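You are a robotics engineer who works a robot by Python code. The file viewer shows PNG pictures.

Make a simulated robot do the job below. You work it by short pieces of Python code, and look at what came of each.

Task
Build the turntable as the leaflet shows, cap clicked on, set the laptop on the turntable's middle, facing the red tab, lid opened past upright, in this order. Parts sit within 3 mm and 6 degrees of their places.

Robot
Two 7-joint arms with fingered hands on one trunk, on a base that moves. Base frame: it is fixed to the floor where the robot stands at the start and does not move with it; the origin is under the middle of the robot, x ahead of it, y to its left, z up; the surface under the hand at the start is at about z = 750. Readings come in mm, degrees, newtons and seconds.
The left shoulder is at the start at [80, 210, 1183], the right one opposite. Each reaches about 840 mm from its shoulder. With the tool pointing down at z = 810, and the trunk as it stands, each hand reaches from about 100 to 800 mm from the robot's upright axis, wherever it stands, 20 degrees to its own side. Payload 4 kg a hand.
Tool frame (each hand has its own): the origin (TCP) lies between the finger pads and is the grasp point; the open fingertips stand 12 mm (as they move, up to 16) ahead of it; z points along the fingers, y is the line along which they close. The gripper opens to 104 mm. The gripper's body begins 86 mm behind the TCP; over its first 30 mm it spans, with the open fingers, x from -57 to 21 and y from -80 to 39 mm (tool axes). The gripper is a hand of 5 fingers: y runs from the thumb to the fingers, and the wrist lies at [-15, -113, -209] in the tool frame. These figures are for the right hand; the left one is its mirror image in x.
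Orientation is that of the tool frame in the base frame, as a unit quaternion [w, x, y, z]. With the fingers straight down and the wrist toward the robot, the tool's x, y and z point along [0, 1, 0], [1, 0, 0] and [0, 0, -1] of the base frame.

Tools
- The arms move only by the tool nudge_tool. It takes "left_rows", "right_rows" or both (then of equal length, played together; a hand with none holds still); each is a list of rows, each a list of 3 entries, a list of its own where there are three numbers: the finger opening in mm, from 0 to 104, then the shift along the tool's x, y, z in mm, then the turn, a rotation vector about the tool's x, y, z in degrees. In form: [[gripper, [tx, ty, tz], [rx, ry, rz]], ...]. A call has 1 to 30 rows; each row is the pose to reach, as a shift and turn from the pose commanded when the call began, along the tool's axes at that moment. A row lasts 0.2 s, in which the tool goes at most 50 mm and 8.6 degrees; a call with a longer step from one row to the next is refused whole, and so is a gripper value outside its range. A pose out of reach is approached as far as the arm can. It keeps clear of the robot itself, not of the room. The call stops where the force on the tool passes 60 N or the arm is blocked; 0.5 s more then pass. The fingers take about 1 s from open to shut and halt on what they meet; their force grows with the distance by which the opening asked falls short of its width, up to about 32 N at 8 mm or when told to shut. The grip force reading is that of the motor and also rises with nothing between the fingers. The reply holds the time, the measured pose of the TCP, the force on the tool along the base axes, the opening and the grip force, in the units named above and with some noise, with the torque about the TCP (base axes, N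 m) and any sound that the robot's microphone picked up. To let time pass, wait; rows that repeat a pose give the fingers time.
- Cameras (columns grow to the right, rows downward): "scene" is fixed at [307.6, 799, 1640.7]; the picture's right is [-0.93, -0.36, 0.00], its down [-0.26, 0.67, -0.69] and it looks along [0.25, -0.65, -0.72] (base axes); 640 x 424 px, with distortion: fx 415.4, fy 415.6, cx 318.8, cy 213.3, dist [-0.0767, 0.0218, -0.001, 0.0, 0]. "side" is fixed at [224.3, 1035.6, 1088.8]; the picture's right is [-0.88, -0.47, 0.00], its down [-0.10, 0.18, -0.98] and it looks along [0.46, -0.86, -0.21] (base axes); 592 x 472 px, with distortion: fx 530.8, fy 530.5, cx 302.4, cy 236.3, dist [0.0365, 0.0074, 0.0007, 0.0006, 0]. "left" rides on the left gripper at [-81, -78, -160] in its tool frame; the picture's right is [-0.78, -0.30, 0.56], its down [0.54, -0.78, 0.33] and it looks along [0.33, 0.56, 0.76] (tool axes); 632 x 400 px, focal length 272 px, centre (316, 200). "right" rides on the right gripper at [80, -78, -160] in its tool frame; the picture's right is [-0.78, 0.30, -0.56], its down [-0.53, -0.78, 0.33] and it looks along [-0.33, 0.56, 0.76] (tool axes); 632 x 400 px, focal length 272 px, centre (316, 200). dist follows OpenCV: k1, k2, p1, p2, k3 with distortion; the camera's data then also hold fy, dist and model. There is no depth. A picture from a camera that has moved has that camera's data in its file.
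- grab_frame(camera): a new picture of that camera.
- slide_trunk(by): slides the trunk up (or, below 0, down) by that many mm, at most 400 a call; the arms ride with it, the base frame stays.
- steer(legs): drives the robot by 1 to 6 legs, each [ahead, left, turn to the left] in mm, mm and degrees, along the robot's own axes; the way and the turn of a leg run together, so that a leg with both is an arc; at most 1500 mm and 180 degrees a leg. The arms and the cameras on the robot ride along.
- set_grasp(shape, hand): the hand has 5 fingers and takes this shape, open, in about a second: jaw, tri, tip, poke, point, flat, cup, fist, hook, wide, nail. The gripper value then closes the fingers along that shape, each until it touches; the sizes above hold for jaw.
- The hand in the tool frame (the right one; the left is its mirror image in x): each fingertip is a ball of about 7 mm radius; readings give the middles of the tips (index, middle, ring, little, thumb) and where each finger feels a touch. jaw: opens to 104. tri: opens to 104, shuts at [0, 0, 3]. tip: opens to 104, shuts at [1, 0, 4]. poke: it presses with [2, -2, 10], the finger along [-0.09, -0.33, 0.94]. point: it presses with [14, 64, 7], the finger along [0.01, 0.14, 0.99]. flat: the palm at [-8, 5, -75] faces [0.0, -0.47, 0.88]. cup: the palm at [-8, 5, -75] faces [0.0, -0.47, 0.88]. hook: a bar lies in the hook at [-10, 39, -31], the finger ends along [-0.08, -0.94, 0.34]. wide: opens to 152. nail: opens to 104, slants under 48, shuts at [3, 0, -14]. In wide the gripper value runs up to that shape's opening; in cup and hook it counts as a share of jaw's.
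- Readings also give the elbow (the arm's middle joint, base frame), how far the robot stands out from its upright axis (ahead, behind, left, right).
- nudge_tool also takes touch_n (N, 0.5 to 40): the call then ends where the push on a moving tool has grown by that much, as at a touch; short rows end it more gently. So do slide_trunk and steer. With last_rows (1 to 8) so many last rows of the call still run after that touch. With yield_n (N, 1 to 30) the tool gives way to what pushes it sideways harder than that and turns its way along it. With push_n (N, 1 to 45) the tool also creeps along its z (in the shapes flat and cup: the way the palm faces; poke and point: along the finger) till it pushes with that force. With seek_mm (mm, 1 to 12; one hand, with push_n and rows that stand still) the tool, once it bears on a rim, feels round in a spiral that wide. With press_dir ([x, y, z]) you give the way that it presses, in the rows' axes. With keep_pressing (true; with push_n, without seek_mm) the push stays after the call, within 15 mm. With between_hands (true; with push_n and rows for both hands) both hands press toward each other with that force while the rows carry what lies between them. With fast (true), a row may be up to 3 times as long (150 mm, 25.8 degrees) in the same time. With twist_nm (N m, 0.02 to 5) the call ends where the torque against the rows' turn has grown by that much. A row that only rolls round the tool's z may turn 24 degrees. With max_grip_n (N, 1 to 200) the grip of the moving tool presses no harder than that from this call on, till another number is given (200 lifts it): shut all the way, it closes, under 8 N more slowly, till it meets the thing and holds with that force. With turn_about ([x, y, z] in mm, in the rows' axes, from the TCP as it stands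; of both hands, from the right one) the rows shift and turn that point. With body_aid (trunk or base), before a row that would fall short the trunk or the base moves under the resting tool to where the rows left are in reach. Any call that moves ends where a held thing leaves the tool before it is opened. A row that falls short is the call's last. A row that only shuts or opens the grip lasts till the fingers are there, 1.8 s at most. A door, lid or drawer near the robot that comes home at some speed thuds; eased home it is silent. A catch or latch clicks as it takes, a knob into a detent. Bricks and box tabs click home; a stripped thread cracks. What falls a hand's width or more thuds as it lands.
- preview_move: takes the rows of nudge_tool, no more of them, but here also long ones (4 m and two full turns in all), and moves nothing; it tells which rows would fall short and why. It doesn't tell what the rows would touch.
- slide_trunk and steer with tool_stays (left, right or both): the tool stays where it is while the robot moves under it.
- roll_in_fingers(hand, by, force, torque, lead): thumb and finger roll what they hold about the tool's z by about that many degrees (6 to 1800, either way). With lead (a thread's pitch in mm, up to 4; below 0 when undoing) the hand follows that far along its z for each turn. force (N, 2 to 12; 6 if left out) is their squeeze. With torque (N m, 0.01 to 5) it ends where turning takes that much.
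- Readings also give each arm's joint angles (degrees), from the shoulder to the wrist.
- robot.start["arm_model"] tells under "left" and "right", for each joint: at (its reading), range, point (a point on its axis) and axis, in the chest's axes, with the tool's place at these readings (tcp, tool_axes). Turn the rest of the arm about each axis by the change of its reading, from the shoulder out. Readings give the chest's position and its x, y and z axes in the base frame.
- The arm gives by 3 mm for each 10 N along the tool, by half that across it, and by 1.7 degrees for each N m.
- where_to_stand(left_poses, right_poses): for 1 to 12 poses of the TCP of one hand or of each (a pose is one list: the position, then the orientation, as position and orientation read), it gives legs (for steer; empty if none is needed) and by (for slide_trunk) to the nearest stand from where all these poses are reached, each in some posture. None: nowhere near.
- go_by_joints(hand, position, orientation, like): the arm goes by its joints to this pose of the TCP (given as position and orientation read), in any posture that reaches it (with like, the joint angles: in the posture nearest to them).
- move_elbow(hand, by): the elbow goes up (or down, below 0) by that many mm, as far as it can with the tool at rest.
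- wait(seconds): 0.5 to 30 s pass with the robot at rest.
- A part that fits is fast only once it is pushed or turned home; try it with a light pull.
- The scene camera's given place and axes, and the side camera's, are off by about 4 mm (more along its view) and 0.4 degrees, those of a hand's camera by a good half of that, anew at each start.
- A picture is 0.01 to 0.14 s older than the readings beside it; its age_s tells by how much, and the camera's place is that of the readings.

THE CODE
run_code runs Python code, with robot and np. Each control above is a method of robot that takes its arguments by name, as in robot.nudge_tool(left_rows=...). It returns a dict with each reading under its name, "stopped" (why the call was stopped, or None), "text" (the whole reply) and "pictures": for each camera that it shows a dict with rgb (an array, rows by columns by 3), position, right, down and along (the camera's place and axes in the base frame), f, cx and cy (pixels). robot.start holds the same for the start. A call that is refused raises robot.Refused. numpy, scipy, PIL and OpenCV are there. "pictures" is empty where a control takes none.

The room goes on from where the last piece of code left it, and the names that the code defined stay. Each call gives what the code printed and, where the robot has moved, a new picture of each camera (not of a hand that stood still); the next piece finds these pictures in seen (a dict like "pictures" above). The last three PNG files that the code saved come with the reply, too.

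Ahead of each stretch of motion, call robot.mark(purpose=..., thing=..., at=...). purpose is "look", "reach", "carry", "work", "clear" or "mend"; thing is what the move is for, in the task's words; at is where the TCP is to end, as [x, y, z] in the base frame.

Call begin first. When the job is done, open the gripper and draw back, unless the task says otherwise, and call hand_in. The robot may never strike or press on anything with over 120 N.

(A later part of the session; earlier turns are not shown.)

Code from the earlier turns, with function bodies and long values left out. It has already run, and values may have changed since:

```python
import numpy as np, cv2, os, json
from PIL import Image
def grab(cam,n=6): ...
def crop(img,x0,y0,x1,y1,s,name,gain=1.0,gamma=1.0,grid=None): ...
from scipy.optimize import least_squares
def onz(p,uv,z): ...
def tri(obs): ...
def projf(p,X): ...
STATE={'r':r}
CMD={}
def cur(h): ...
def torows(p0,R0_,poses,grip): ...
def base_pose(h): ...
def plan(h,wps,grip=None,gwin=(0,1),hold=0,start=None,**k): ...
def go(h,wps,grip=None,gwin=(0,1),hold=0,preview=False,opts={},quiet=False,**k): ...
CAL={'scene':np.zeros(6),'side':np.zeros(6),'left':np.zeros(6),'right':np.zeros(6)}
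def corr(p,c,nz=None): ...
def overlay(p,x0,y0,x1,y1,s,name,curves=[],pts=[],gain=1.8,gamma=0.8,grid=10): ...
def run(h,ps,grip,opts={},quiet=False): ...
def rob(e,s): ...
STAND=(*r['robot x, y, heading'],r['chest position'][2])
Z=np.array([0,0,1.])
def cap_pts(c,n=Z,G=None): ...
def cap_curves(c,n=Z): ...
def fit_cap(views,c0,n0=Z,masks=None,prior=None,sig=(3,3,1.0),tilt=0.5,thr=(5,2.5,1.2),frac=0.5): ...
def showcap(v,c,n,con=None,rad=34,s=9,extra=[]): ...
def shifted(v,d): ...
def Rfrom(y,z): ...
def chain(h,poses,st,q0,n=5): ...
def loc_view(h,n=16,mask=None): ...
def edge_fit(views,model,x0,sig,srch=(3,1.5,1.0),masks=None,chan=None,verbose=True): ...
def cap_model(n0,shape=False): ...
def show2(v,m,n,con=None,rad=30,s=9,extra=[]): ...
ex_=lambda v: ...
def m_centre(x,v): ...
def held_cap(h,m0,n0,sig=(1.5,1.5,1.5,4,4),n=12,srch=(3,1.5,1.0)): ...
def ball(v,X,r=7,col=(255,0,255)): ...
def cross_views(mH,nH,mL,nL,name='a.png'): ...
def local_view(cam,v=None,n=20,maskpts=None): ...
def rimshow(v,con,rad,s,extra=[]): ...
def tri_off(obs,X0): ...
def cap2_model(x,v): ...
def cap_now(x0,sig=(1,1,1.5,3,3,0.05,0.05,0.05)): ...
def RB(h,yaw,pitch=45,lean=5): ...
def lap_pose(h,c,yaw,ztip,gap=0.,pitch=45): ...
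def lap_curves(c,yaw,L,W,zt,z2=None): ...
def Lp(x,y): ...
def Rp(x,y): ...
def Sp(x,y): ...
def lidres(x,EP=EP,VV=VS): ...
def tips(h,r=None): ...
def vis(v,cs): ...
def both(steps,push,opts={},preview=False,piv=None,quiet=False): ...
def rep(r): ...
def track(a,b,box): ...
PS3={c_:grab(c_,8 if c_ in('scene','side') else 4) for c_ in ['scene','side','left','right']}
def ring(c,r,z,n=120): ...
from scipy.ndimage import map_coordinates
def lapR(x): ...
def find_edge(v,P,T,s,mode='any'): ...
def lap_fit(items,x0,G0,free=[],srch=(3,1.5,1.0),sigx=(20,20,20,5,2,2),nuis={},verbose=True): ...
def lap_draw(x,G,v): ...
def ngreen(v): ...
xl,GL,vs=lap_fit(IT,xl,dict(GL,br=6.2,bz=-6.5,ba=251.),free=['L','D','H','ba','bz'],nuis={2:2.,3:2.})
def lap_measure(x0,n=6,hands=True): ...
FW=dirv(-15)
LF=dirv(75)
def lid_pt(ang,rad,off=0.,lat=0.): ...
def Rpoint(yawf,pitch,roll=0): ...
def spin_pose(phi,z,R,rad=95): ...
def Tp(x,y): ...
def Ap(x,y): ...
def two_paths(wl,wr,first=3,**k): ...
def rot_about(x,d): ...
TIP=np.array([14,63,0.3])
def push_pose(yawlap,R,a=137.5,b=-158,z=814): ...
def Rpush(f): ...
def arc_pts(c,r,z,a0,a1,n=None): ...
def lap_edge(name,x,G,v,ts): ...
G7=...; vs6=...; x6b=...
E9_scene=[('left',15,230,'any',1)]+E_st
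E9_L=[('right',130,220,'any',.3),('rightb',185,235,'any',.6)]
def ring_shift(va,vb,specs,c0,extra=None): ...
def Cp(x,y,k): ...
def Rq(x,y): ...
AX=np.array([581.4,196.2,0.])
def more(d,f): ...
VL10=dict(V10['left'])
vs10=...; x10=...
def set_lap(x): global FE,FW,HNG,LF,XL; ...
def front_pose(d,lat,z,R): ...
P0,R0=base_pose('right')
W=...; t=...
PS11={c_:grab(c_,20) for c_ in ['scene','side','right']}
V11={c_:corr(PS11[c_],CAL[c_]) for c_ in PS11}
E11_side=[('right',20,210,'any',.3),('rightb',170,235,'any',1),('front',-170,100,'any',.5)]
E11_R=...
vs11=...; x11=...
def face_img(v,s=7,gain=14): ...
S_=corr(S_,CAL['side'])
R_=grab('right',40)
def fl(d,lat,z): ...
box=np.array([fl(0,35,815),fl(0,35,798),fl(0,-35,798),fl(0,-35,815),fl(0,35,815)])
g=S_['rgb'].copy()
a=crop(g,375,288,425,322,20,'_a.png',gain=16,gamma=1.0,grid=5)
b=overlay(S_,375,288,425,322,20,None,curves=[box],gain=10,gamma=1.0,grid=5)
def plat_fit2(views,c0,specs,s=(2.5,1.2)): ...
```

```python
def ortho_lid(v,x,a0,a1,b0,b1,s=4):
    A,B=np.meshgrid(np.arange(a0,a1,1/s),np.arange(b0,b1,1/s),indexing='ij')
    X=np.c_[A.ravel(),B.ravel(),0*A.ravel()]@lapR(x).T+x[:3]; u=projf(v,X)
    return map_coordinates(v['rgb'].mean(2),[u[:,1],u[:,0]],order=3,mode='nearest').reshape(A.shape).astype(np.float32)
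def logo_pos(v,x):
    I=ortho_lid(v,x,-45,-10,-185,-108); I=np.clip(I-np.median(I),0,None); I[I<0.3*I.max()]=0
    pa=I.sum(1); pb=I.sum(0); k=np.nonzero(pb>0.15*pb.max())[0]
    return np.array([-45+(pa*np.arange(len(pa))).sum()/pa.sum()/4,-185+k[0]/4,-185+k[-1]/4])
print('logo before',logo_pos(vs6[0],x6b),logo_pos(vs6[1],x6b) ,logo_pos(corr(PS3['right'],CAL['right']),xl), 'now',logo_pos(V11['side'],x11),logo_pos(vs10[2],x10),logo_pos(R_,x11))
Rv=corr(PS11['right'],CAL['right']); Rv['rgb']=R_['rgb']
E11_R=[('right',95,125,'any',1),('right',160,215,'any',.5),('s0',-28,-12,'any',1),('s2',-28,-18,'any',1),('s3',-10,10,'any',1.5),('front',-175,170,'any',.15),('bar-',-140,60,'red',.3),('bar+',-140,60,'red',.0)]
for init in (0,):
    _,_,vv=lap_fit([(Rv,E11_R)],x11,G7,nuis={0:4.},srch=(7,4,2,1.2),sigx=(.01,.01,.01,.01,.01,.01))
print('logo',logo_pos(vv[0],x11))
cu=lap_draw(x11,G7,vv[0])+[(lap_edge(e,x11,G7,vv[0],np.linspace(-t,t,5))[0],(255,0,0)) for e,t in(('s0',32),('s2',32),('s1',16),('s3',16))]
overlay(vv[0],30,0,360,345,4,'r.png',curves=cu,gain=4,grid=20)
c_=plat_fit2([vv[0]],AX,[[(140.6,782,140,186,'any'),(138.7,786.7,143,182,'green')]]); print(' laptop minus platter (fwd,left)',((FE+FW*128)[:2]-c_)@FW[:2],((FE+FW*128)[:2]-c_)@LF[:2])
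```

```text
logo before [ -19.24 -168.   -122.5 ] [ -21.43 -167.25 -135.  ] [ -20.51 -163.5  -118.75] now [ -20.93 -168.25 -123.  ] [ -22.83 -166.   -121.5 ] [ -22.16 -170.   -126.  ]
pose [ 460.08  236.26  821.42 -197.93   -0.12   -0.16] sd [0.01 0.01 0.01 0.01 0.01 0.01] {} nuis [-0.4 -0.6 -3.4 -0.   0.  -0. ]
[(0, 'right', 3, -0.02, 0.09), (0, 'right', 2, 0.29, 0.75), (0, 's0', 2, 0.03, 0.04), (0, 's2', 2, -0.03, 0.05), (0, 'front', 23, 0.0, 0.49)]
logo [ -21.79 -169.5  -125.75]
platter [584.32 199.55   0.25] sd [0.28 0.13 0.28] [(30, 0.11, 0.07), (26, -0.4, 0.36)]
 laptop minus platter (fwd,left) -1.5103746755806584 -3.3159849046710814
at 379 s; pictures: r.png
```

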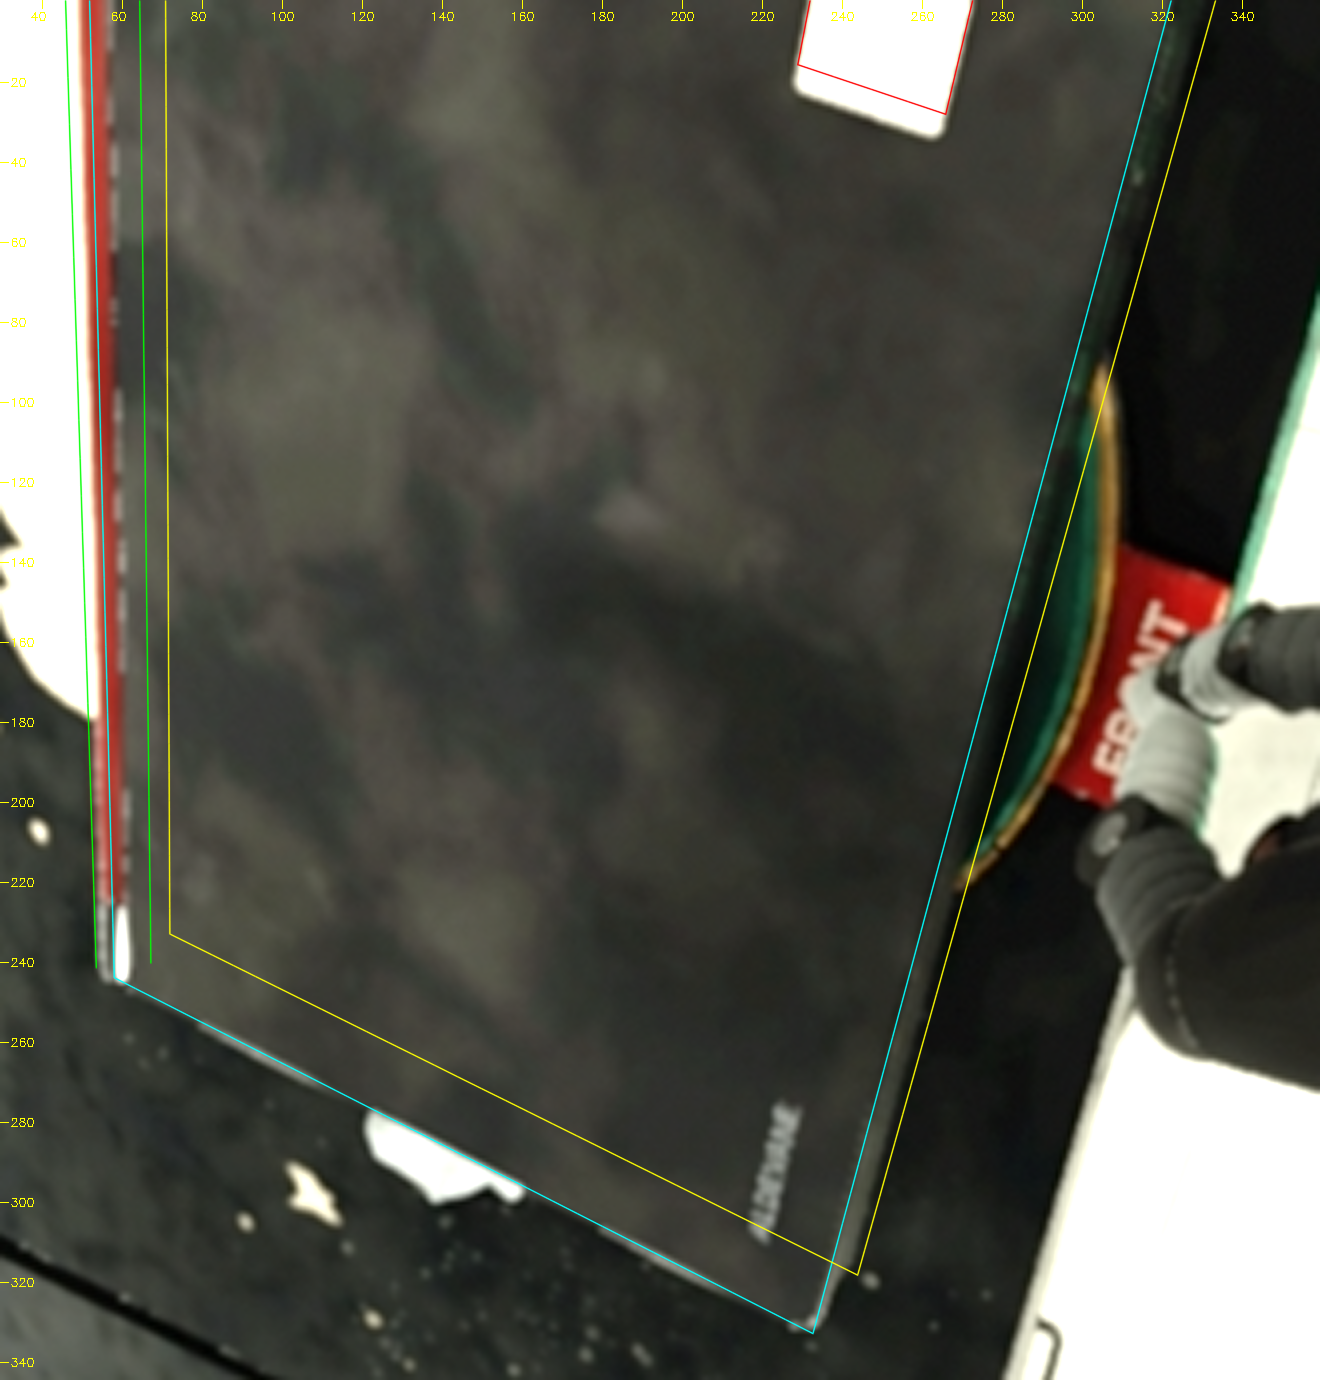

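```python
Rv2=dict(Rv); Rv2['position']=np.array(Rv['position'])-LF*4.0-FW*0.5
E11_R=[('right',95,125,'any',1),('s0',-28,-12,'any',1),('s2',-28,-18,'any',1),('s3',-10,10,'any',1.5),('front',-175,170,'any',.1),('bar-',-40,120,'red',.15)]
_,_,vv=lap_fit([(Rv2,E11_R)],x11,G7,nuis={0:3.},srch=(4,2,1.2),sigx=(.01,.01,.01,.01,.01,.01))
print('logo',logo_pos(vv[0],x11),'camera shift',np.array(vv[0]['position'])-Rv['position'])
cu=lap_draw(x11,G7,vv[0])+[(lap_edge(e,x11,G7,vv[0],np.linspace(-t,t,5))[0],(255,0,0)) for e,t in(('s0',32),('s2',32),('s1',16),('s3',16))]
c_=plat_fit2([vv[0]],AX,[[(140.6,782,140,186,'any'),(138.7,786.7,143,182,'green')]]); print(' laptop minus platter (fwd,left)',((FE+FW*128)[:2]-c_)@FW[:2],((FE+FW*128)[:2]-c_)@LF[:2])
overlay(vv[0],30,0,360,345,4,'r.png',curves=cu+[ring(c_,140.6,782)],gain=4,grid=20)
RV11=vv[0]
def Zp(x,y): return (255+(x+0.5)/8-0.5,85+(y+0.5)/8-0.5)
X=onz(RV11,np.array([Zp(440,405),Zp(665,488),Zp(305,885),Zp(420,935)]),755.5); print([(((p-FE)@FW).round(1),((p-FE)@LF).round(1)) for p in X])
def Aq(x,y): return (290+(x+0.5)/9-0.5,215+(y+0.5)/9-0.5)
X=onz(V11['scene'],np.array([Aq(497,838),Aq(651,686)]),753.5); m=X.mean(0); print([(((p-FE)@FW).round(1),((p-FE)@LF).round(1)) for p in X],np.degrees(np.arctan2(*(m[:2]-[581.9,197.5])[::-1])))
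```

```text
pose [ 460.08  236.26  821.42 -197.93   -0.12   -0.16] sd [0.01 0.01 0.01 0.01 0.01 0.01] {} nuis [-1.2 -2.1 -1.1  0.3  0.   0.1]
[(0, 'right', 3, -0.0, 0.12), (0, 's0', 3, 0.07, 0.05), (0, 's2', 2, -0.21, 0.0), (0, 's3', 3, 0.03, 0.07), (0, 'front', 19, 0.29, 0.37)]
logo [ -21.48 -169.   -124.5 ] camera shift [-2.96 -5.75 -1.1 ]
platter [582.49 196.57   0.35] sd [0.29 0.14 0.29] [(29, 0.14, 0.08), (26, -0.33, 0.35)]
 laptop minus platter (fwd,left) -0.6884500353974424 0.08093119029792643
[(np.float64(-2.3), np.float64(-30.1)), (np.float64(-34.0), np.float64(-29.9)), (np.float64(-3.5), np.float64(39.5)), (np.float64(-21.5), np.float64(40.0))]
[(np.float64(-31.2), np.float64(38.5)), (np.float64(-35.8), np.float64(-27.4))] 160.32755269863878
at 379 s; pictures: r.png
```

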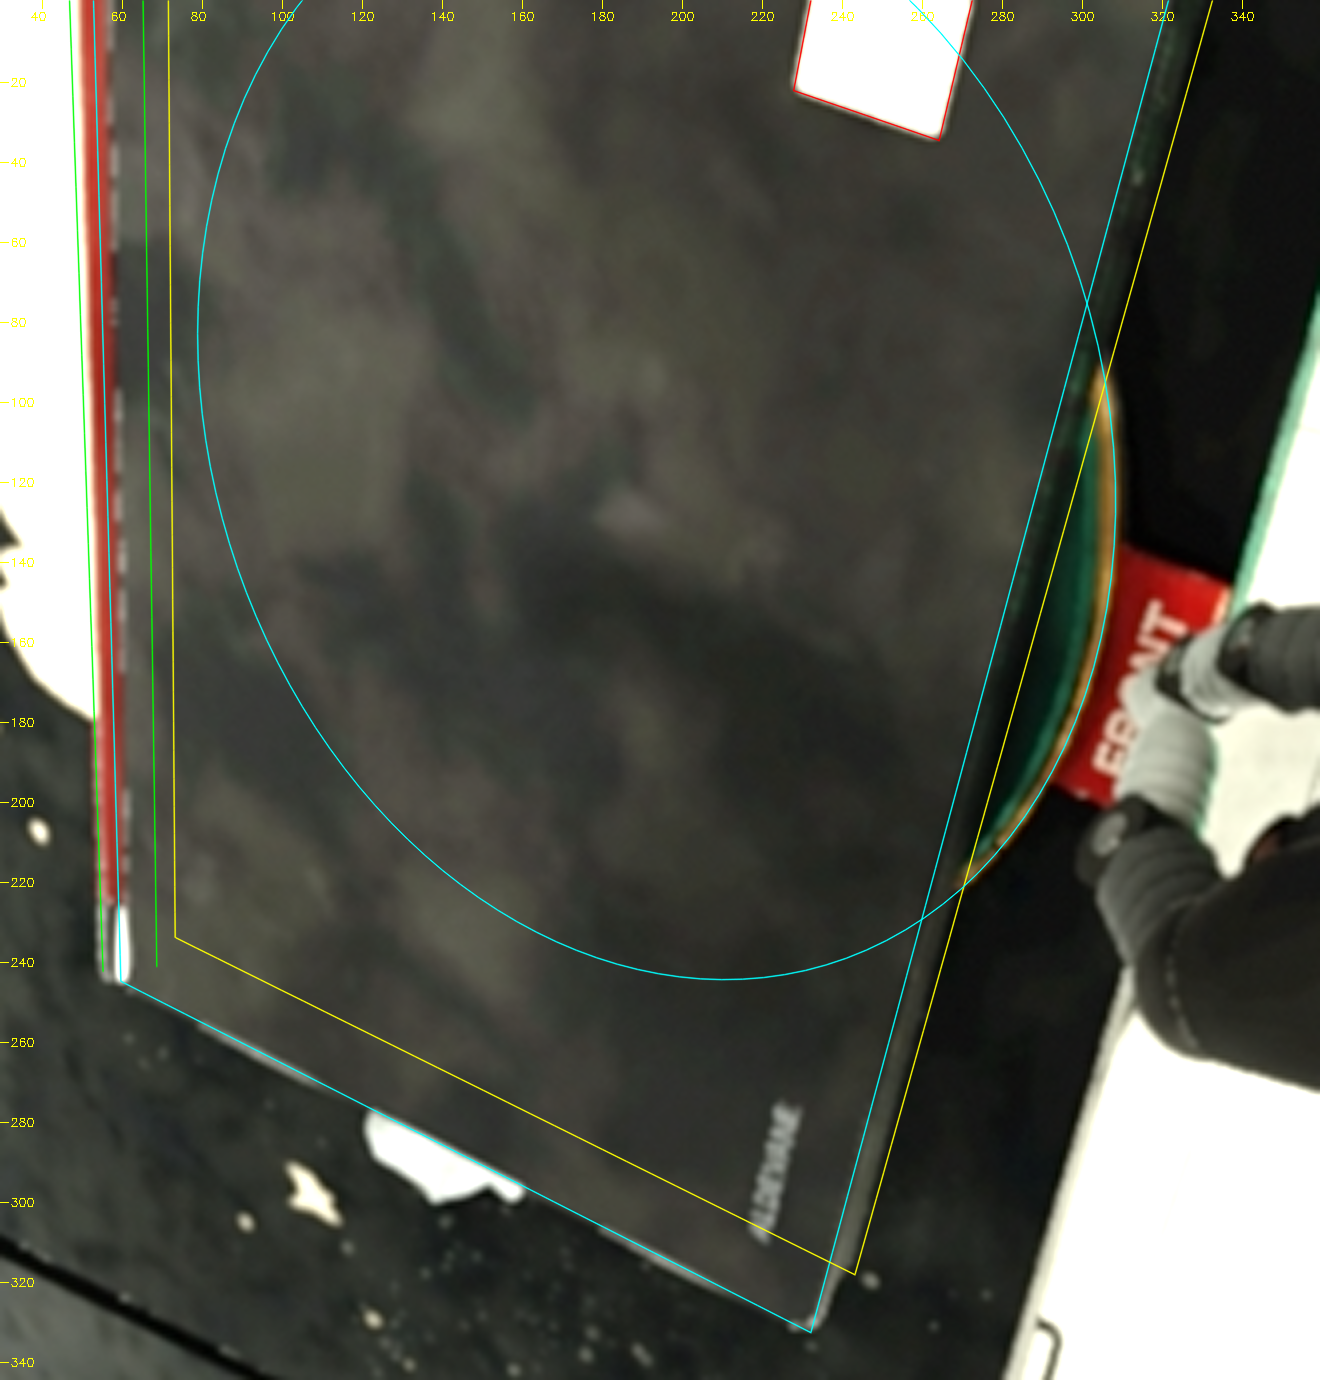

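```python
HNG=FE+FW*250+Z*816.0
def arc_tip(th,rad=250.,off=0.):
    a=np.radians(th); e=-FW*np.cos(a)+Z*np.sin(a); n=FW*np.sin(a)+Z*np.cos(a)
    return HNG+e*rad+n*off
def Rlid(th): return Rpoint(52,28,-25)
for nm,Rf in(('fixed',lambda t:Rpoint(52,28,-25)),('flatter',lambda t:Rpoint(52-12*t/110,28-12*t/110,-25))):
    W=[(arc_tip(t)-FW*7.3-Z*1.5-Rf(t)@TIP,Rf(t)) for t in(0,20,40,60,80,100,112)]
    print(nm); chain('right',[cur('right')]+W,STAND,np.array(STATE['r']['right_joint angles'])); go('right',W,preview=True)
def Bq(x,y): return (320+(x+0.5)/8-0.5,262+(y+0.5)/8-0.5)
Xt,res=tri([(V11['side'],Bq(897,320)),(V11['scene'],Aq(637,596))]); print('tip seen',Xt.round(1),res,'reading',tips('right')[0].round(1),'commanded',(CMD['right'][0]+CMD['right'][1]@TIP).round(1))
```

```text
fixed
   right [-55.   3.   0. 101. -17. -78. 166.] e 0.0 marg 6.0 elbow [ 53.  66. 958.] wrist [ 272.  251. 1049.]
   right [-62.   7.  12.  96. -16. -75. 162.] e 0.0 marg 10.0 elbow [ 64.  83. 958.] wrist [ 300.  249. 1043.]
   right [-74.  17.  29. 104. -19. -89. 150.] e 0.0 marg 22.0 elbow [ 86. 136. 967.] wrist [ 314.  245. 1129.]
   right [-82.  42.  53. 102. -35. -93. 126.] e 0.0 marg 22.0 elbow [ 114.  251. 1026.] wrist [ 356.  231. 1204.]
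   right [-79.  71.  70.  92. -56. -82. 106.] e 0.0 marg 28.0 elbow [ 164.  330. 1154.] wrist [ 419.  211. 1260.]
   right [-65.  83.  74.  74. -64. -76. 105.] e 0.0 marg 39.0 elbow [ 232.  309. 1217.] wrist [ 497.  186. 1289.]
   right [-47.  86.  72.  48. -63. -72. 112.] e 0.0 marg 38.0 elbow [ 298.  246. 1229.] wrist [ 579.  159. 1289.]
   right [-34.  86.  67.  26. -61. -66. 121.] e 0.0 marg 24.0 elbow [ 332.  185. 1232.] wrist [ 627.  144. 1275.]
15 every row is in reach
right fingertips at the last pose, as now bent (base frame): [[779.0, 134.0, 1047.0], [728.0, 160.0, 1120.0], [714.0, 168.0, 1120.0], [702.0, 173.0, 1117.0], [766.0, 137.0, 1086.0]]
flatter
   right [-55.   3.   0. 101. -17. -78. 166.] e 0.0 marg 6.0 elbow [ 53.  66. 958.] wrist [ 272.  251. 1049.]
   right [-62.   7.  12.  96. -16. -75. 162.] e 0.0 marg 10.0 elbow [ 64.  83. 958.] wrist [ 300.  249. 1043.]
   right [-74.  16.  28. 105. -19. -87. 154.] e 0.0 marg 18.0 elbow [ 82. 129. 965.] wrist [ 308.  246. 1124.]
   right [-83.  37.  51. 104. -32. -90. 135.] e 0.0 marg 24.0 elbow [ 105.  233. 1011.] wrist [ 343.  234. 1194.]
   right [-81.  64.  67.  96. -49. -79. 117.] e 0.0 marg 26.0 elbow [ 147.  320. 1119.] wrist [ 399.  215. 1245.]
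   right [-70.  78.  73.  80. -58. -69. 113.] e 0.0 marg 37.0 elbow [ 209.  319. 1190.] wrist [ 471.  193. 1269.]
   right [-55.  82.  74.  59. -59. -61. 119.] e 0.0 marg 42.0 elbow [ 270.  274. 1209.] wrist [ 547.  170. 1263.]
   right [-45.  82.  73.  44. -61. -55. 126.] e 0.0 marg 42.0 elbow [ 303.  234. 1210.] wrist [ 591.  157. 1245.]
16 every row is in reach
right fingertips at the last pose, as now bent (base frame): [[779.0, 134.0, 1047.0], [721.0, 164.0, 1113.0], [709.0, 175.0, 1111.0], [699.0, 182.0, 1108.0], [760.0, 136.0, 1083.0]]
tip seen [420.8 237.8 818.4] [array([-0.3, -0. ]), array([0.2, 0. ])] reading [424.3 239.6 819.8] commanded [419.5 234.3 818. ]
at 379 s; pictures: scene, side
```

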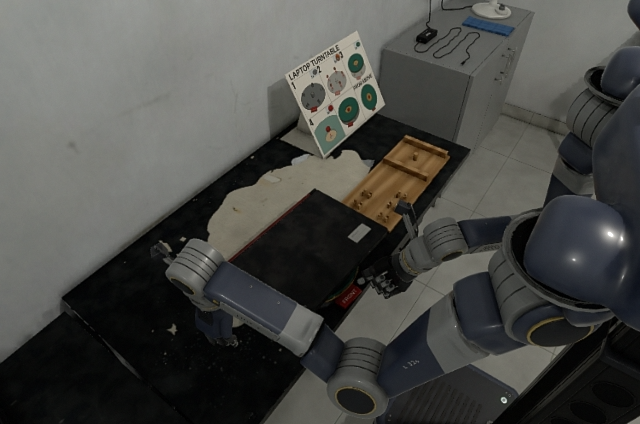

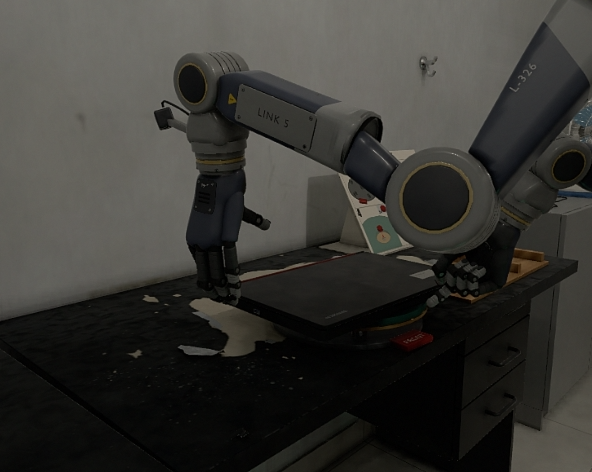

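```python
RL=Rpoint(52,28,-25)
ps=[front_pose(d,l,z,RL) for d,l,z in((32,-11,816.5),(25,-7,815),(19,-4,813.8),(14,-3,813.3),(11,-3,813.3),(8.5,-3,813.3),(6.5,-3,813.3),(4.5,-3,813.3),(3,-3,813.3))]
robot.mark(purpose='reach',thing='laptop lid',at=[float(v) for v in front_pose(7,-3,813.3,RL)[0].round(0)])
r=run('right',ps,104,opts=dict(touch_n=2.5))
def lidco(X): return np.round([(X-FE)@-FW,(X-FE)@LF,X[2]],1)
def touchpt(h='right',i=0):
    import re
    l=[l for l in STATE['r']['text'].split('\n') if l.startswith(h+'_touch')]
    if not l: return None
    m=re.findall(r'\[([-\d.]+), ([-\d.]+), ([-\d.]+)\]',l[0]); P,R=cur(h); return [P+R@np.array([float(a) for a in k]) for k in m]
print('tip',lidco(tips('right')[0]),'touch',[lidco(p) for p in (touchpt() or [])])
PS12={c_:grab(c_,16) for c_ in ['scene','side','right']}; V12={c_:corr(PS12[c_],CAL[c_]) for c_ in PS12}
overlay(V12['side'],380,270,450,325,16,'b.png',curves=[box,np.array([fl(0,80,821.5),fl(0,-80,821.5)])],pts=[tips('right')[0]],gain=4,gamma=0.8,grid=5)
```

```text
t 381.7 stopped None base [35.4, 291.6, -14.8] chest [36.1, 294.8, 1257.9]
  right {'position': [451.5, 281.9, 858.3], 'orientation': [-0.398, 0.832, -0.211, 0.323], 'wrist_force': [-0.8, 0.2, 0.1], 'wrist_torque': [0.04, 0.12, -0.06], 'gripper_width': 95.8, 'grasp_force': 0.0, 'fingertips': [[13.2, 62.7, 0.5], [-9.8, -6.9, -57.5], [-25.2, -9.8, -62.0], [-36.5, -9.7, -66.7], [18.1, 30.8, -26.5]], 'joint angles': [-51.7, 6.4, 0.8, 96.3, -14.9, -75.6, 162.8], 'elbow': [70.7, 77.7, 958.8]}
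  ["right joints allow a turn about the tool's z of: [160.0, -140.0]"]
  right_touch: [[17.0, 68.4, 5.0], -, -, -, -]
  rows 9 err [-0.1  1.9 -0.3] [-0.07  0.34 -0.37]
tip [  4.8  -0.9 812.8] touch [array([ -1.3,  -2.4, 807.6])]
at 382 s; pictures: scene, right, side, b.png
```

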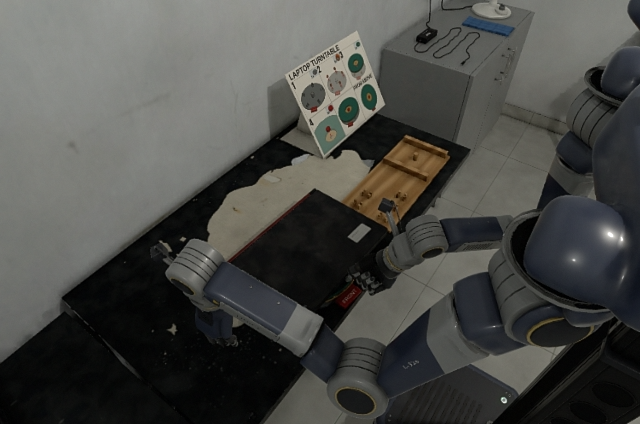

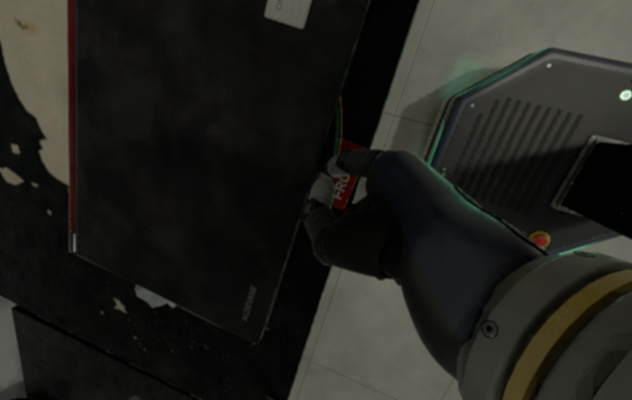

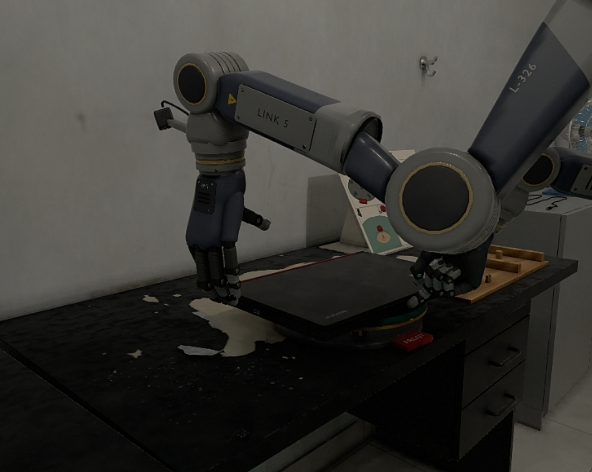

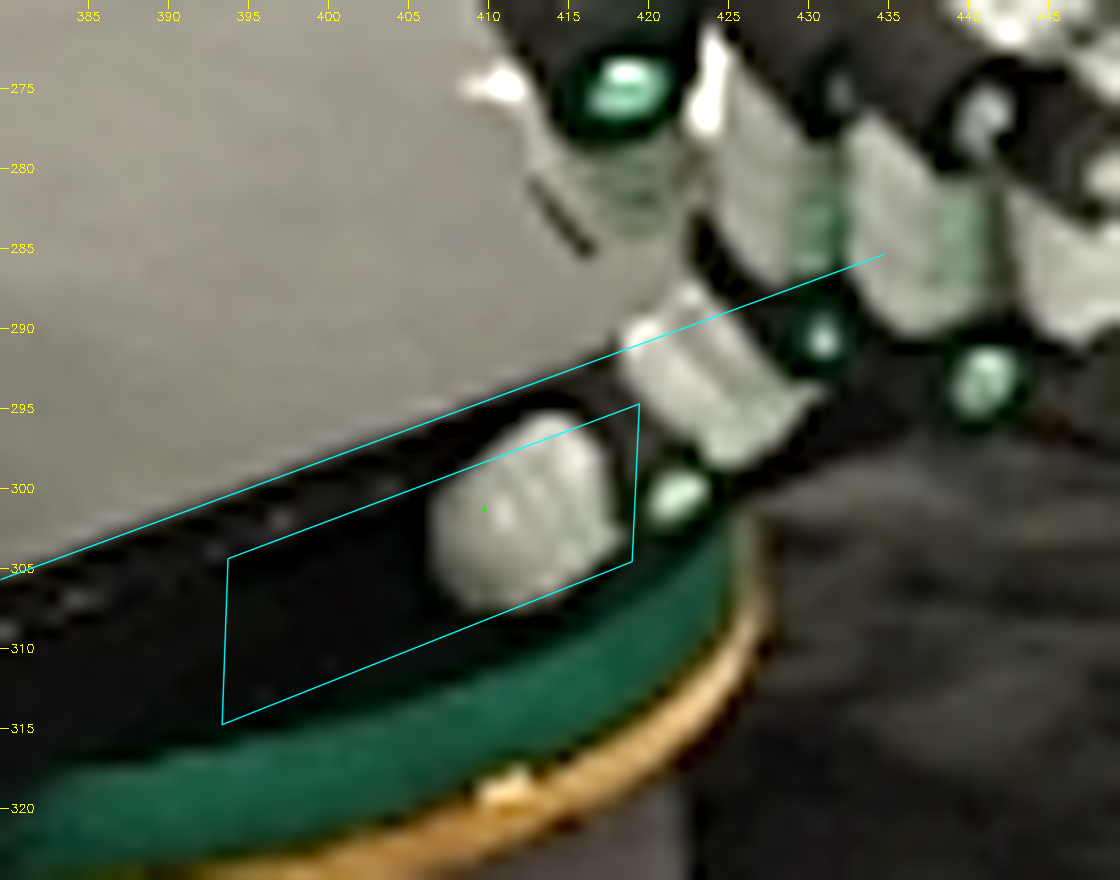

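```python
P0,R0=base_pose('right')
hs=[0,0,0,1.2,2.7,4.5,6.5,9,12,15.5,19.5,23.5,27.5,31,33,33,33]
ps=[(P0+Z*h_+FW*(max(h_-6,0)**2/500),RL) for h_ in hs]
robot.mark(purpose='work',thing='laptop lid',at=[float(v) for v in ps[-1][0].round(0)])
r=run('right',ps,104,opts=dict(push_n=7,press_dir=[float(v) for v in np.round(RL.T@FW,3)]))
F=np.array(r['right_wrist_force']); print('F fwd,left,up',round(F@FW,1),round(F@LF,1),F[2],'tip',lidco(tips('right')[0]),'touch',[lidco(p) for p in (touchpt() or [])])
PS13={c_:grab(c_,8) for c_ in ['scene','side','right']}; V13={c_:corr(PS13[c_],CAL[c_]) for c_ in PS13}
overlay(V13['side'],225,235,475,360,5,'b.png',curves=[box,np.array([fl(0,190,821.5),fl(0,-190,821.5)])],pts=[tips('right')[0]],gain=4,gamma=0.8,grid=10)
```

```text
t 385.2 stopped None base [35.3, 291.6, -14.8] chest [36.7, 294.7, 1257.9]
  right {'position': [452.4, 281.3, 888.9], 'orientation': [-0.401, 0.832, -0.217, 0.315], 'wrist_force': [-7.7, 2.0, -5.1], 'wrist_torque': [0.33, 0.48, -0.36], 'gripper_width': 0.0, 'grasp_force': 0.1, 'fingertips': [[14.1, 62.7, 0.0], [-9.8, -6.9, -57.5], [-25.2, -9.8, -62.0], [-36.5, -9.7, -66.7], [18.1, 30.8, -26.5]], 'joint angles': [-51.0, 8.8, 1.2, 100.2, -13.3, -82.0, 160.7], 'elbow': [80.3, 88.3, 957.5]}
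  ["right joints allow a turn about the tool's z of: [160.0, -140.0]"]
  right_touch: [[19.6, 65.4, -0.3], -, -, -, -]
  rows 17 err [-0.6  1.7 -2.7] [ 0.63  1.31 -0.47]
F fwd,left,up -7.9 -0.5 -5.1 tip [  4.2  -1.6 843.4] touch [array([ -0.6,  -5.4, 843.3])]
at 385 s; pictures: scene, right, side, b.png
```

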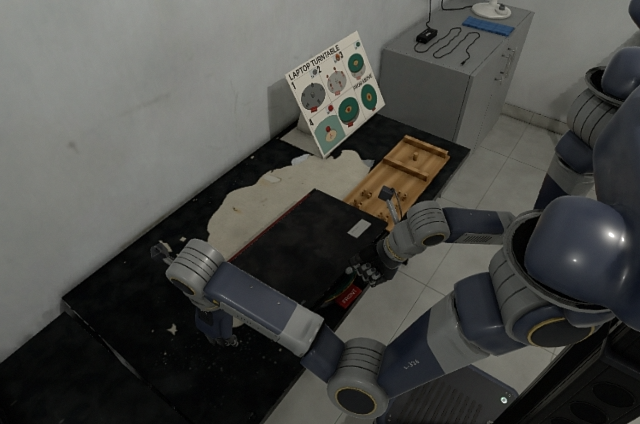

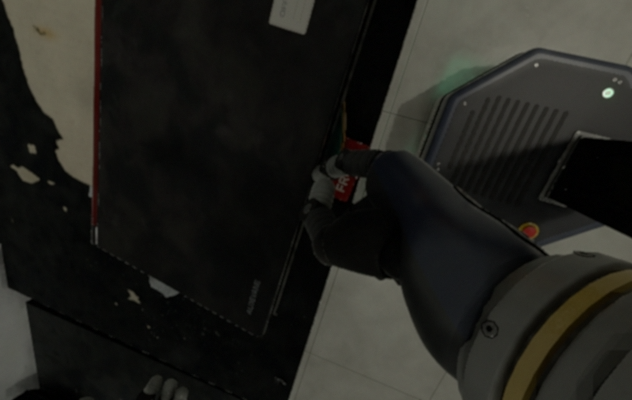

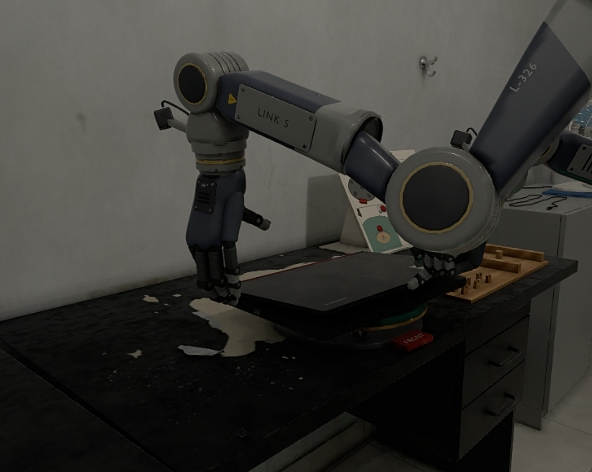

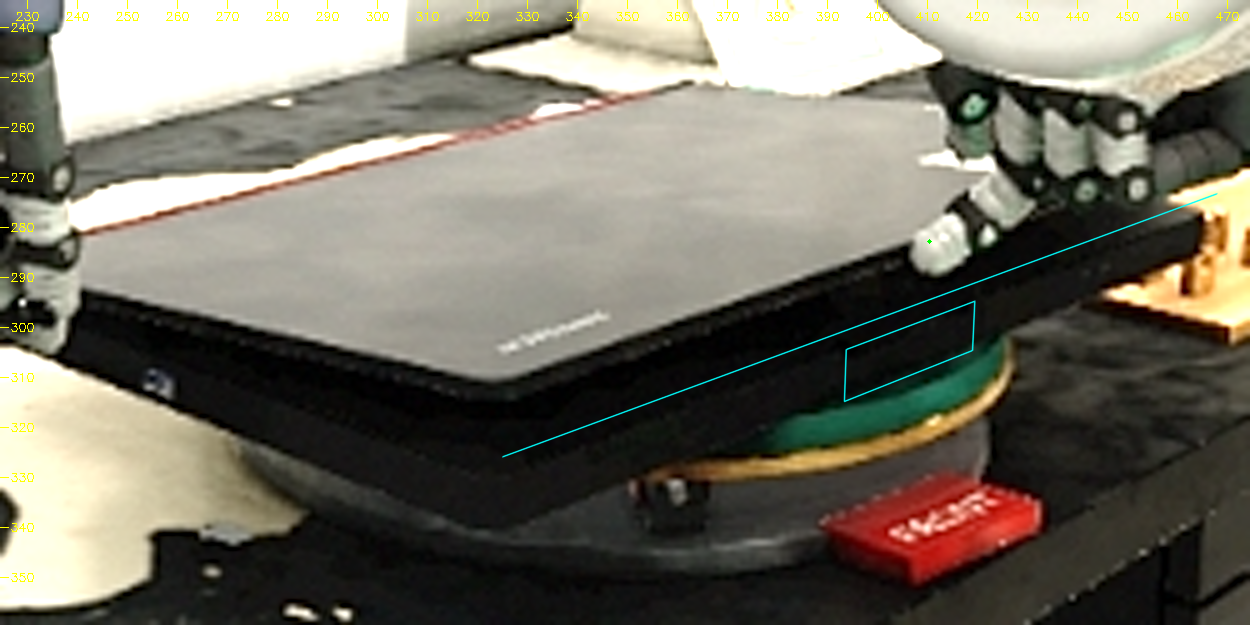

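```python
print('tab shift px',track(V11['side'],V13['side'],(392,332,436,353)),'port',track(V11['side'],V13['side'],(250,306,263,317)))
def polar(X):
    d=X-HNG; return np.degrees(np.arctan2(d[2],-d@FW)),np.hypot(d[2],d@FW),d@LF
P0,R0=cur('right'); T0=tips('right')[0]; a0,r0,l0=polar(T0); print('tip polar',a0,r0,l0)
assert np.abs(track(V11['side'],V13['side'],(392,332,436,353))).max()<0.8
def Rlid(th): return Rpoint(52-12*th/110,28-12*th/110,-25)
N=14; u=np.arange(1,N+1)/N; s_=0.45*u+0.55*(3*u**2-2*u**3)
CMD['right']=(P0,RL); Tc=P0+RL@TIP
ths=30*s_
ps=[(Tc+arc_tip(a0+t,r0)-arc_tip(a0,r0)-Rlid(t)@TIP,Rlid(t)) for t in ths]; ps+=[ps[-1]]*2
pd=FW*np.cos(np.radians(14))-Z*np.sin(np.radians(14))
robot.mark(purpose='work',thing='laptop lid',at=[float(v) for v in ps[-1][0].round(0)])
r=run('right',ps,104,opts=dict(push_n=7,press_dir=[float(v) for v in np.round(RL.T@pd,3)]))
F=np.array(r['right_wrist_force']); print('F fwd,left,up',round(F@FW,1),round(F@LF,1),F[2],'tip',np.round(polar(tips('right')[0]),1),'touch',[np.round(polar(p),1) for p in (touchpt() or [])])
PS14={c_:grab(c_,6) for c_ in ['scene','side','right']}; V14={c_:corr(PS14[c_],CAL[c_]) for c_ in PS14}
def lid_curves(th,lat=191.3):
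    return [np.array([arc_tip(th,6,5.5)+LF*lat,arc_tip(th,250,5.5)+LF*lat,arc_tip(th,250,5.5)-LF*lat,arc_tip(th,6,5.5)-LF*lat])]
overlay(V14['side'],205,150,475,360,4,'b.png',curves=lid_curves(35.3),pts=[tips('right')[0]],gain=4,gamma=0.8,grid=10)
print('tab shift px',track(V11['side'],V14['side'],(392,332,436,353)),'port',track(V11['side'],V14['side'],(250,306,263,317)))
```

```text
tab shift px [-0.09 -0.01] port [ 0.03 -0.24]
tip polar 6.151072332474585 255.6923660835729 -1.6130787680977559
t 388.7 stopped None base [35.4, 291.6, -14.8] chest [36.8, 295.2, 1257.6]
  right {'position': [495.7, 266.2, 1016.1], 'orientation': [-0.41, 0.811, -0.23, 0.348], 'wrist_force': [-2.6, 0.3, -3.3], 'wrist_torque': [0.22, 0.17, -0.15], 'gripper_width': 0.0, 'grasp_force': 0.0, 'fingertips': [[14.1, 62.7, 0.0], [-9.8, -6.9, -57.5], [-25.2, -9.8, -62.0], [-36.5, -9.7, -66.7], [18.1, 30.8, -26.5]], 'joint angles': [-47.6, 25.6, 3.1, 106.0, -13.8, -99.7, 153.6], 'elbow': [151.5, 131.6, 978.0]}
  ["right joints allow a turn about the tool's z of: [160.0, -120.0]"]
  right_touch: [[17.3, 69.3, 1.5], -, -, -, -]
  rows 16 err [-2.6  0.9  2.5] [ 0.27  0.42 -0.1 ]
F fwd,left,up -2.6 -0.5 -3.3 tip [ 36.4 258.7  -1.5] touch [array([ 36.1, 252.6,  -5.5])]
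tab shift px [-0.24 -0.03] port [-0.15 -0.23]
at 389 s; pictures: scene, right, side, b.png
```

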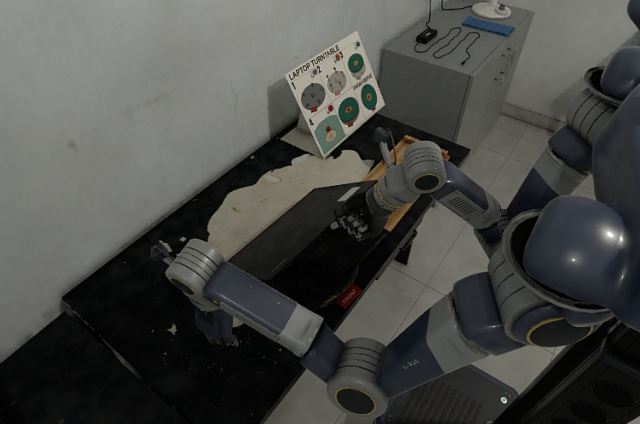

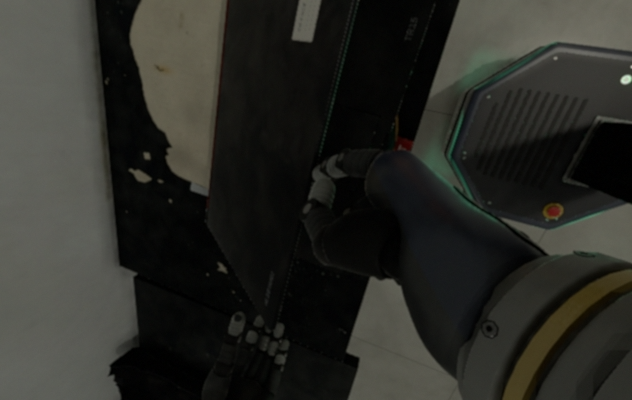

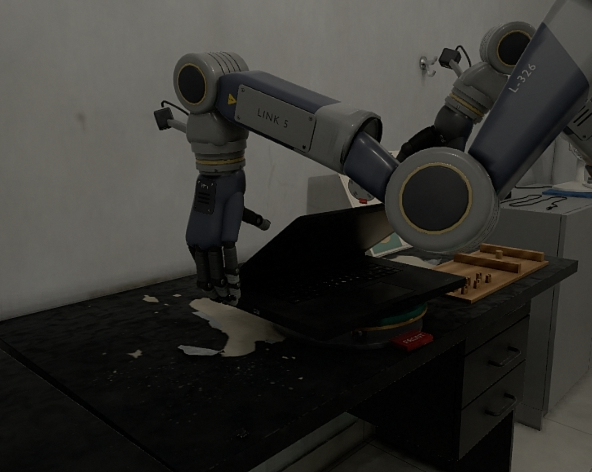

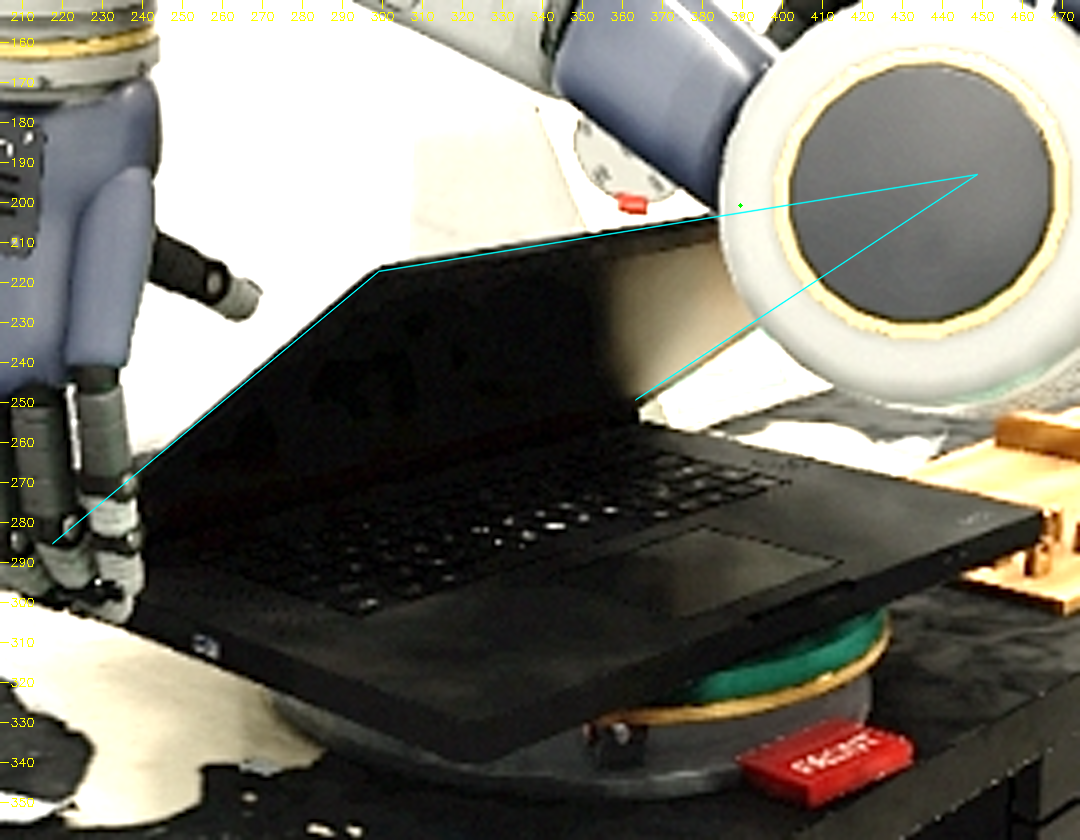

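```python
P0,R0=cur('right'); R0=Rlid(30); T0=P0+R0@TIP; a0,r0,l0=polar(T0); print(a0,r0,l0)
CMD['right']=(P0,R0)
ps=[(P0+arc_tip(a0-d,r0-e)-arc_tip(a0,r0),R0) for d,e in((0.6,0.5),(1.4,0.5),(2.2,0.5),(2.8,0.5),(2.8,0.5),(2.8,0.5))]
robot.mark(purpose='work',thing='laptop lid',at=[float(v) for v in ps[-1][0].round(0)])
r=run('right',ps,104)
F=np.array(r['right_wrist_force']); print('F fwd,left,up',round(F@FW,1),round(F@LF,1),F[2],'tip',np.round(polar(tips('right')[0]),1),'touch',[np.round(polar(p),1) for p in (touchpt() or [])])
PS15={c_:grab(c_,6) for c_ in ['scene','side','right']}; V15={c_:corr(PS15[c_],CAL[c_]) for c_ in PS15}
print('lid corner shift px',track(V14['side'],V15['side'],(285,208,315,230)))
a=overlay(V14['scene'],300,180,380,250,8,None,curves=lid_curves(35.6),gain=4,gamma=0.8,grid=10);b=overlay(V15['scene'],300,180,380,250,8,None,curves=lid_curves(35.6),pts=[tips('right')[0]],gain=4,gamma=0.8,grid=10)
Image.fromarray(np.hstack([a,b])).save('a.png')
```

```text
36.47654115148102 258.18036827569284 -1.5167802447957734
t 390.0 stopped None base [35.4, 291.6, -14.8] chest [37.1, 295.1, 1257.6]
  right {'position': [491.9, 269.0, 1005.9], 'orientation': [-0.409, 0.812, -0.226, 0.351], 'wrist_force': [-1.0, -0.2, -0.4], 'wrist_torque': [0.01, 0.01, 0.0], 'gripper_width': 0.0, 'grasp_force': 0.0, 'fingertips': [[13.5, 62.5, 0.1], [-9.8, -6.9, -57.5], [-25.2, -9.8, -62.0], [-36.5, -9.7, -66.7], [18.1, 30.8, -26.5]], 'joint angles': [-48.2, 23.3, 2.6, 106.4, -14.4, -97.7, 154.5], 'elbow': [140.1, 129.3, 973.9]}
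  ["right joints allow a turn about the tool's z of: [160.0, -120.0]"]
  rows 6 err [2.7 0.7 0.4] [-0.11  0.02  0.12]
F fwd,left,up -0.9 -0.5 -0.4 tip [ 34.1 256.6   0.3] touch []
lid corner shift px [0.16 0.02]
at 390 s; pictures: scene, right, side, a.png
```

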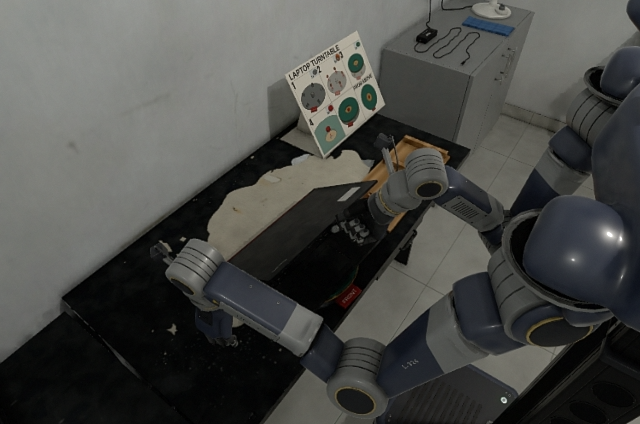

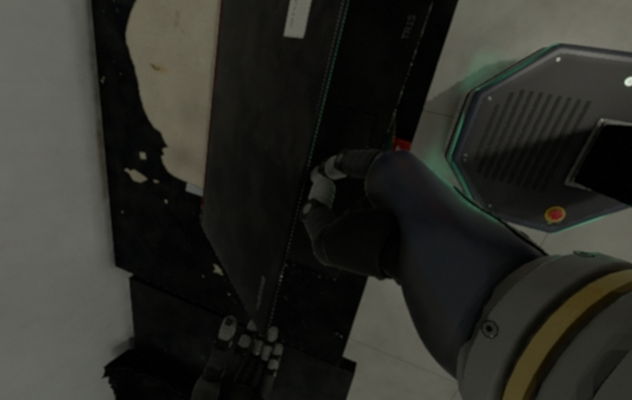

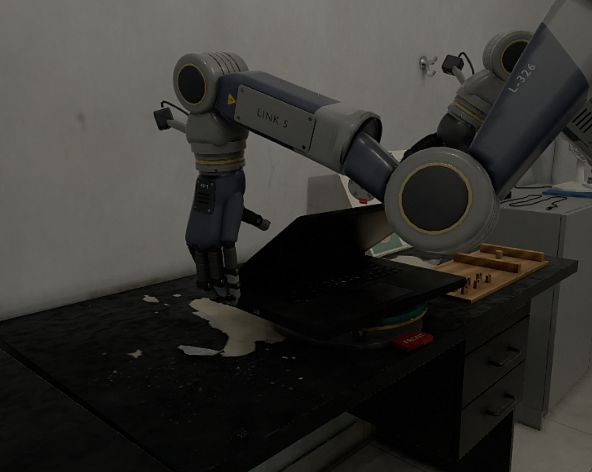

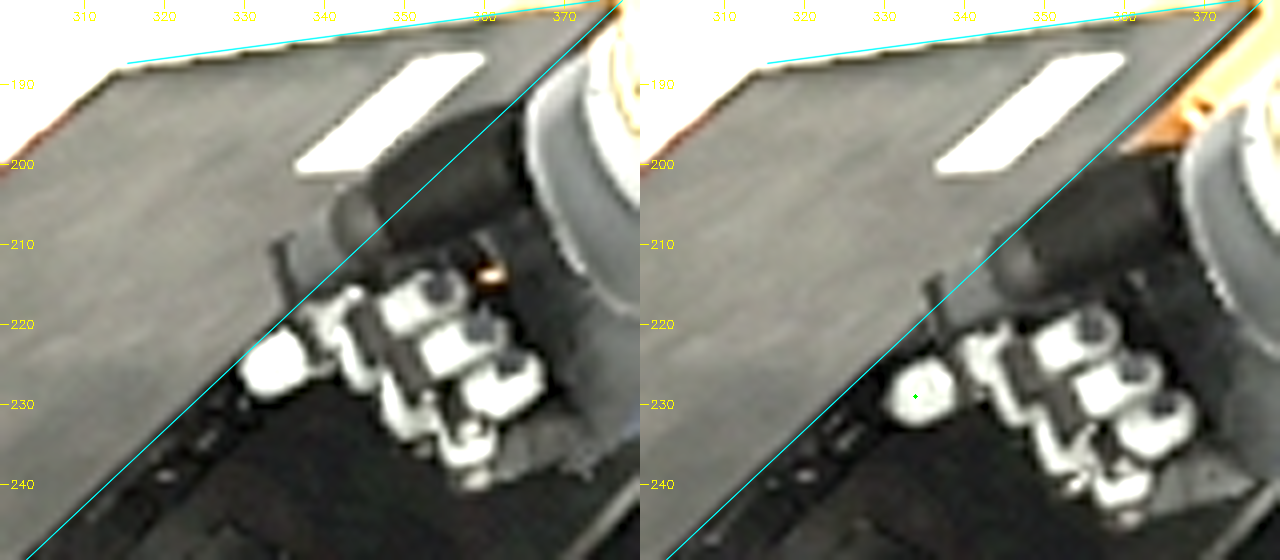

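```python
P0,R0=base_pose('right')
def lidpose(ang,rad,lat=1.): R=Rlid(min(ang-4,110)); return arc_tip(ang,rad)+LF*lat-R@TIP,R
ps=[lidpose(32.7,255),lidpose(32.3,249),lidpose(32.8,244.5)]
N=19; u=np.arange(1,N+1)/N; s_=0.3*u+0.7*(3*u**2-2*u**3)
ps+=[lidpose(32.8+(109-32.8)*f,243) for f in s_]
rows=torows(P0,R0,ps,104); t=robot.preview_move(right_rows=rows)['text']; print(t); assert 'every row' in t
robot.mark(purpose='work',thing='laptop lid',at=[float(v) for v in ps[-1][0].round(0)])
r=run('right',ps,104)
F=np.array(r['right_wrist_force']); print('F fwd,left,up',round(F@FW,1),round(F@LF,1),F[2],'tip',np.round(polar(tips('right')[0]),1),'touch',[np.round(polar(p),1) for p in (touchpt() or [])])
PS16={c_:grab(c_,12) for c_ in ['scene','side','right','left']}; V16={c_:corr(PS16[c_],CAL[c_]) for c_ in PS16}
print('tab shift px',track(V11['side'],V16['side'],(392,332,436,353)),'port',track(V11['side'],V16['side'],(250,306,263,317)))
overlay(V16['side'],150,100,480,360,4,'b.png',curves=lid_curves(111),pts=[tips('right')[0]],gain=3,gamma=0.8,grid=10)
```

```text
every row is in reach
right fingertips at the last pose, as now bent (base frame): [[775.0, 136.0, 1048.0], [717.0, 164.0, 1114.0], [705.0, 175.0, 1112.0], [695.0, 183.0, 1109.0], [756.0, 137.0, 1084.0]]
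t 394.7 stopped None base [35.4, 291.6, -14.8] chest [38.3, 293.7, 1258.8]
  right {'position': [771.3, 178.0, 1095.3], 'orientation': [-0.426, 0.755, -0.273, 0.418], 'wrist_force': [-1.4, 1.8, 0.4], 'wrist_torque': [0.02, 0.06, -0.04], 'gripper_width': 96.0, 'grasp_force': 0.1, 'fingertips': [[12.9, 61.9, 0.3], [-9.8, -6.9, -57.5], [-25.2, -9.8, -62.0], [-36.5, -9.7, -66.7], [18.1, 30.8, -26.5]], 'joint angles': [-28.4, 66.0, 10.5, 47.0, -11.9, -71.1, 144.7], 'elbow': [316.7, 137.9, 1115.4]}
  ["right joints allow a turn about the tool's z of: [80.0, -120.0]"]
  right_touch: [[18.0, 66.5, 6.4], -, -, -, -]
  rows 22 err [1.8 0.5 0.4] [ 0.28  0.36 -0.  ]
F fwd,left,up -1.9 1.3 0.4 tip [109.  243.8   3.3] touch [array([111.2, 243.1,   2.2])]
tab shift px [-0.23 -0.11] port [-0.04 -0.1 ]
at 395 s; pictures: scene, right, side, b.png
```

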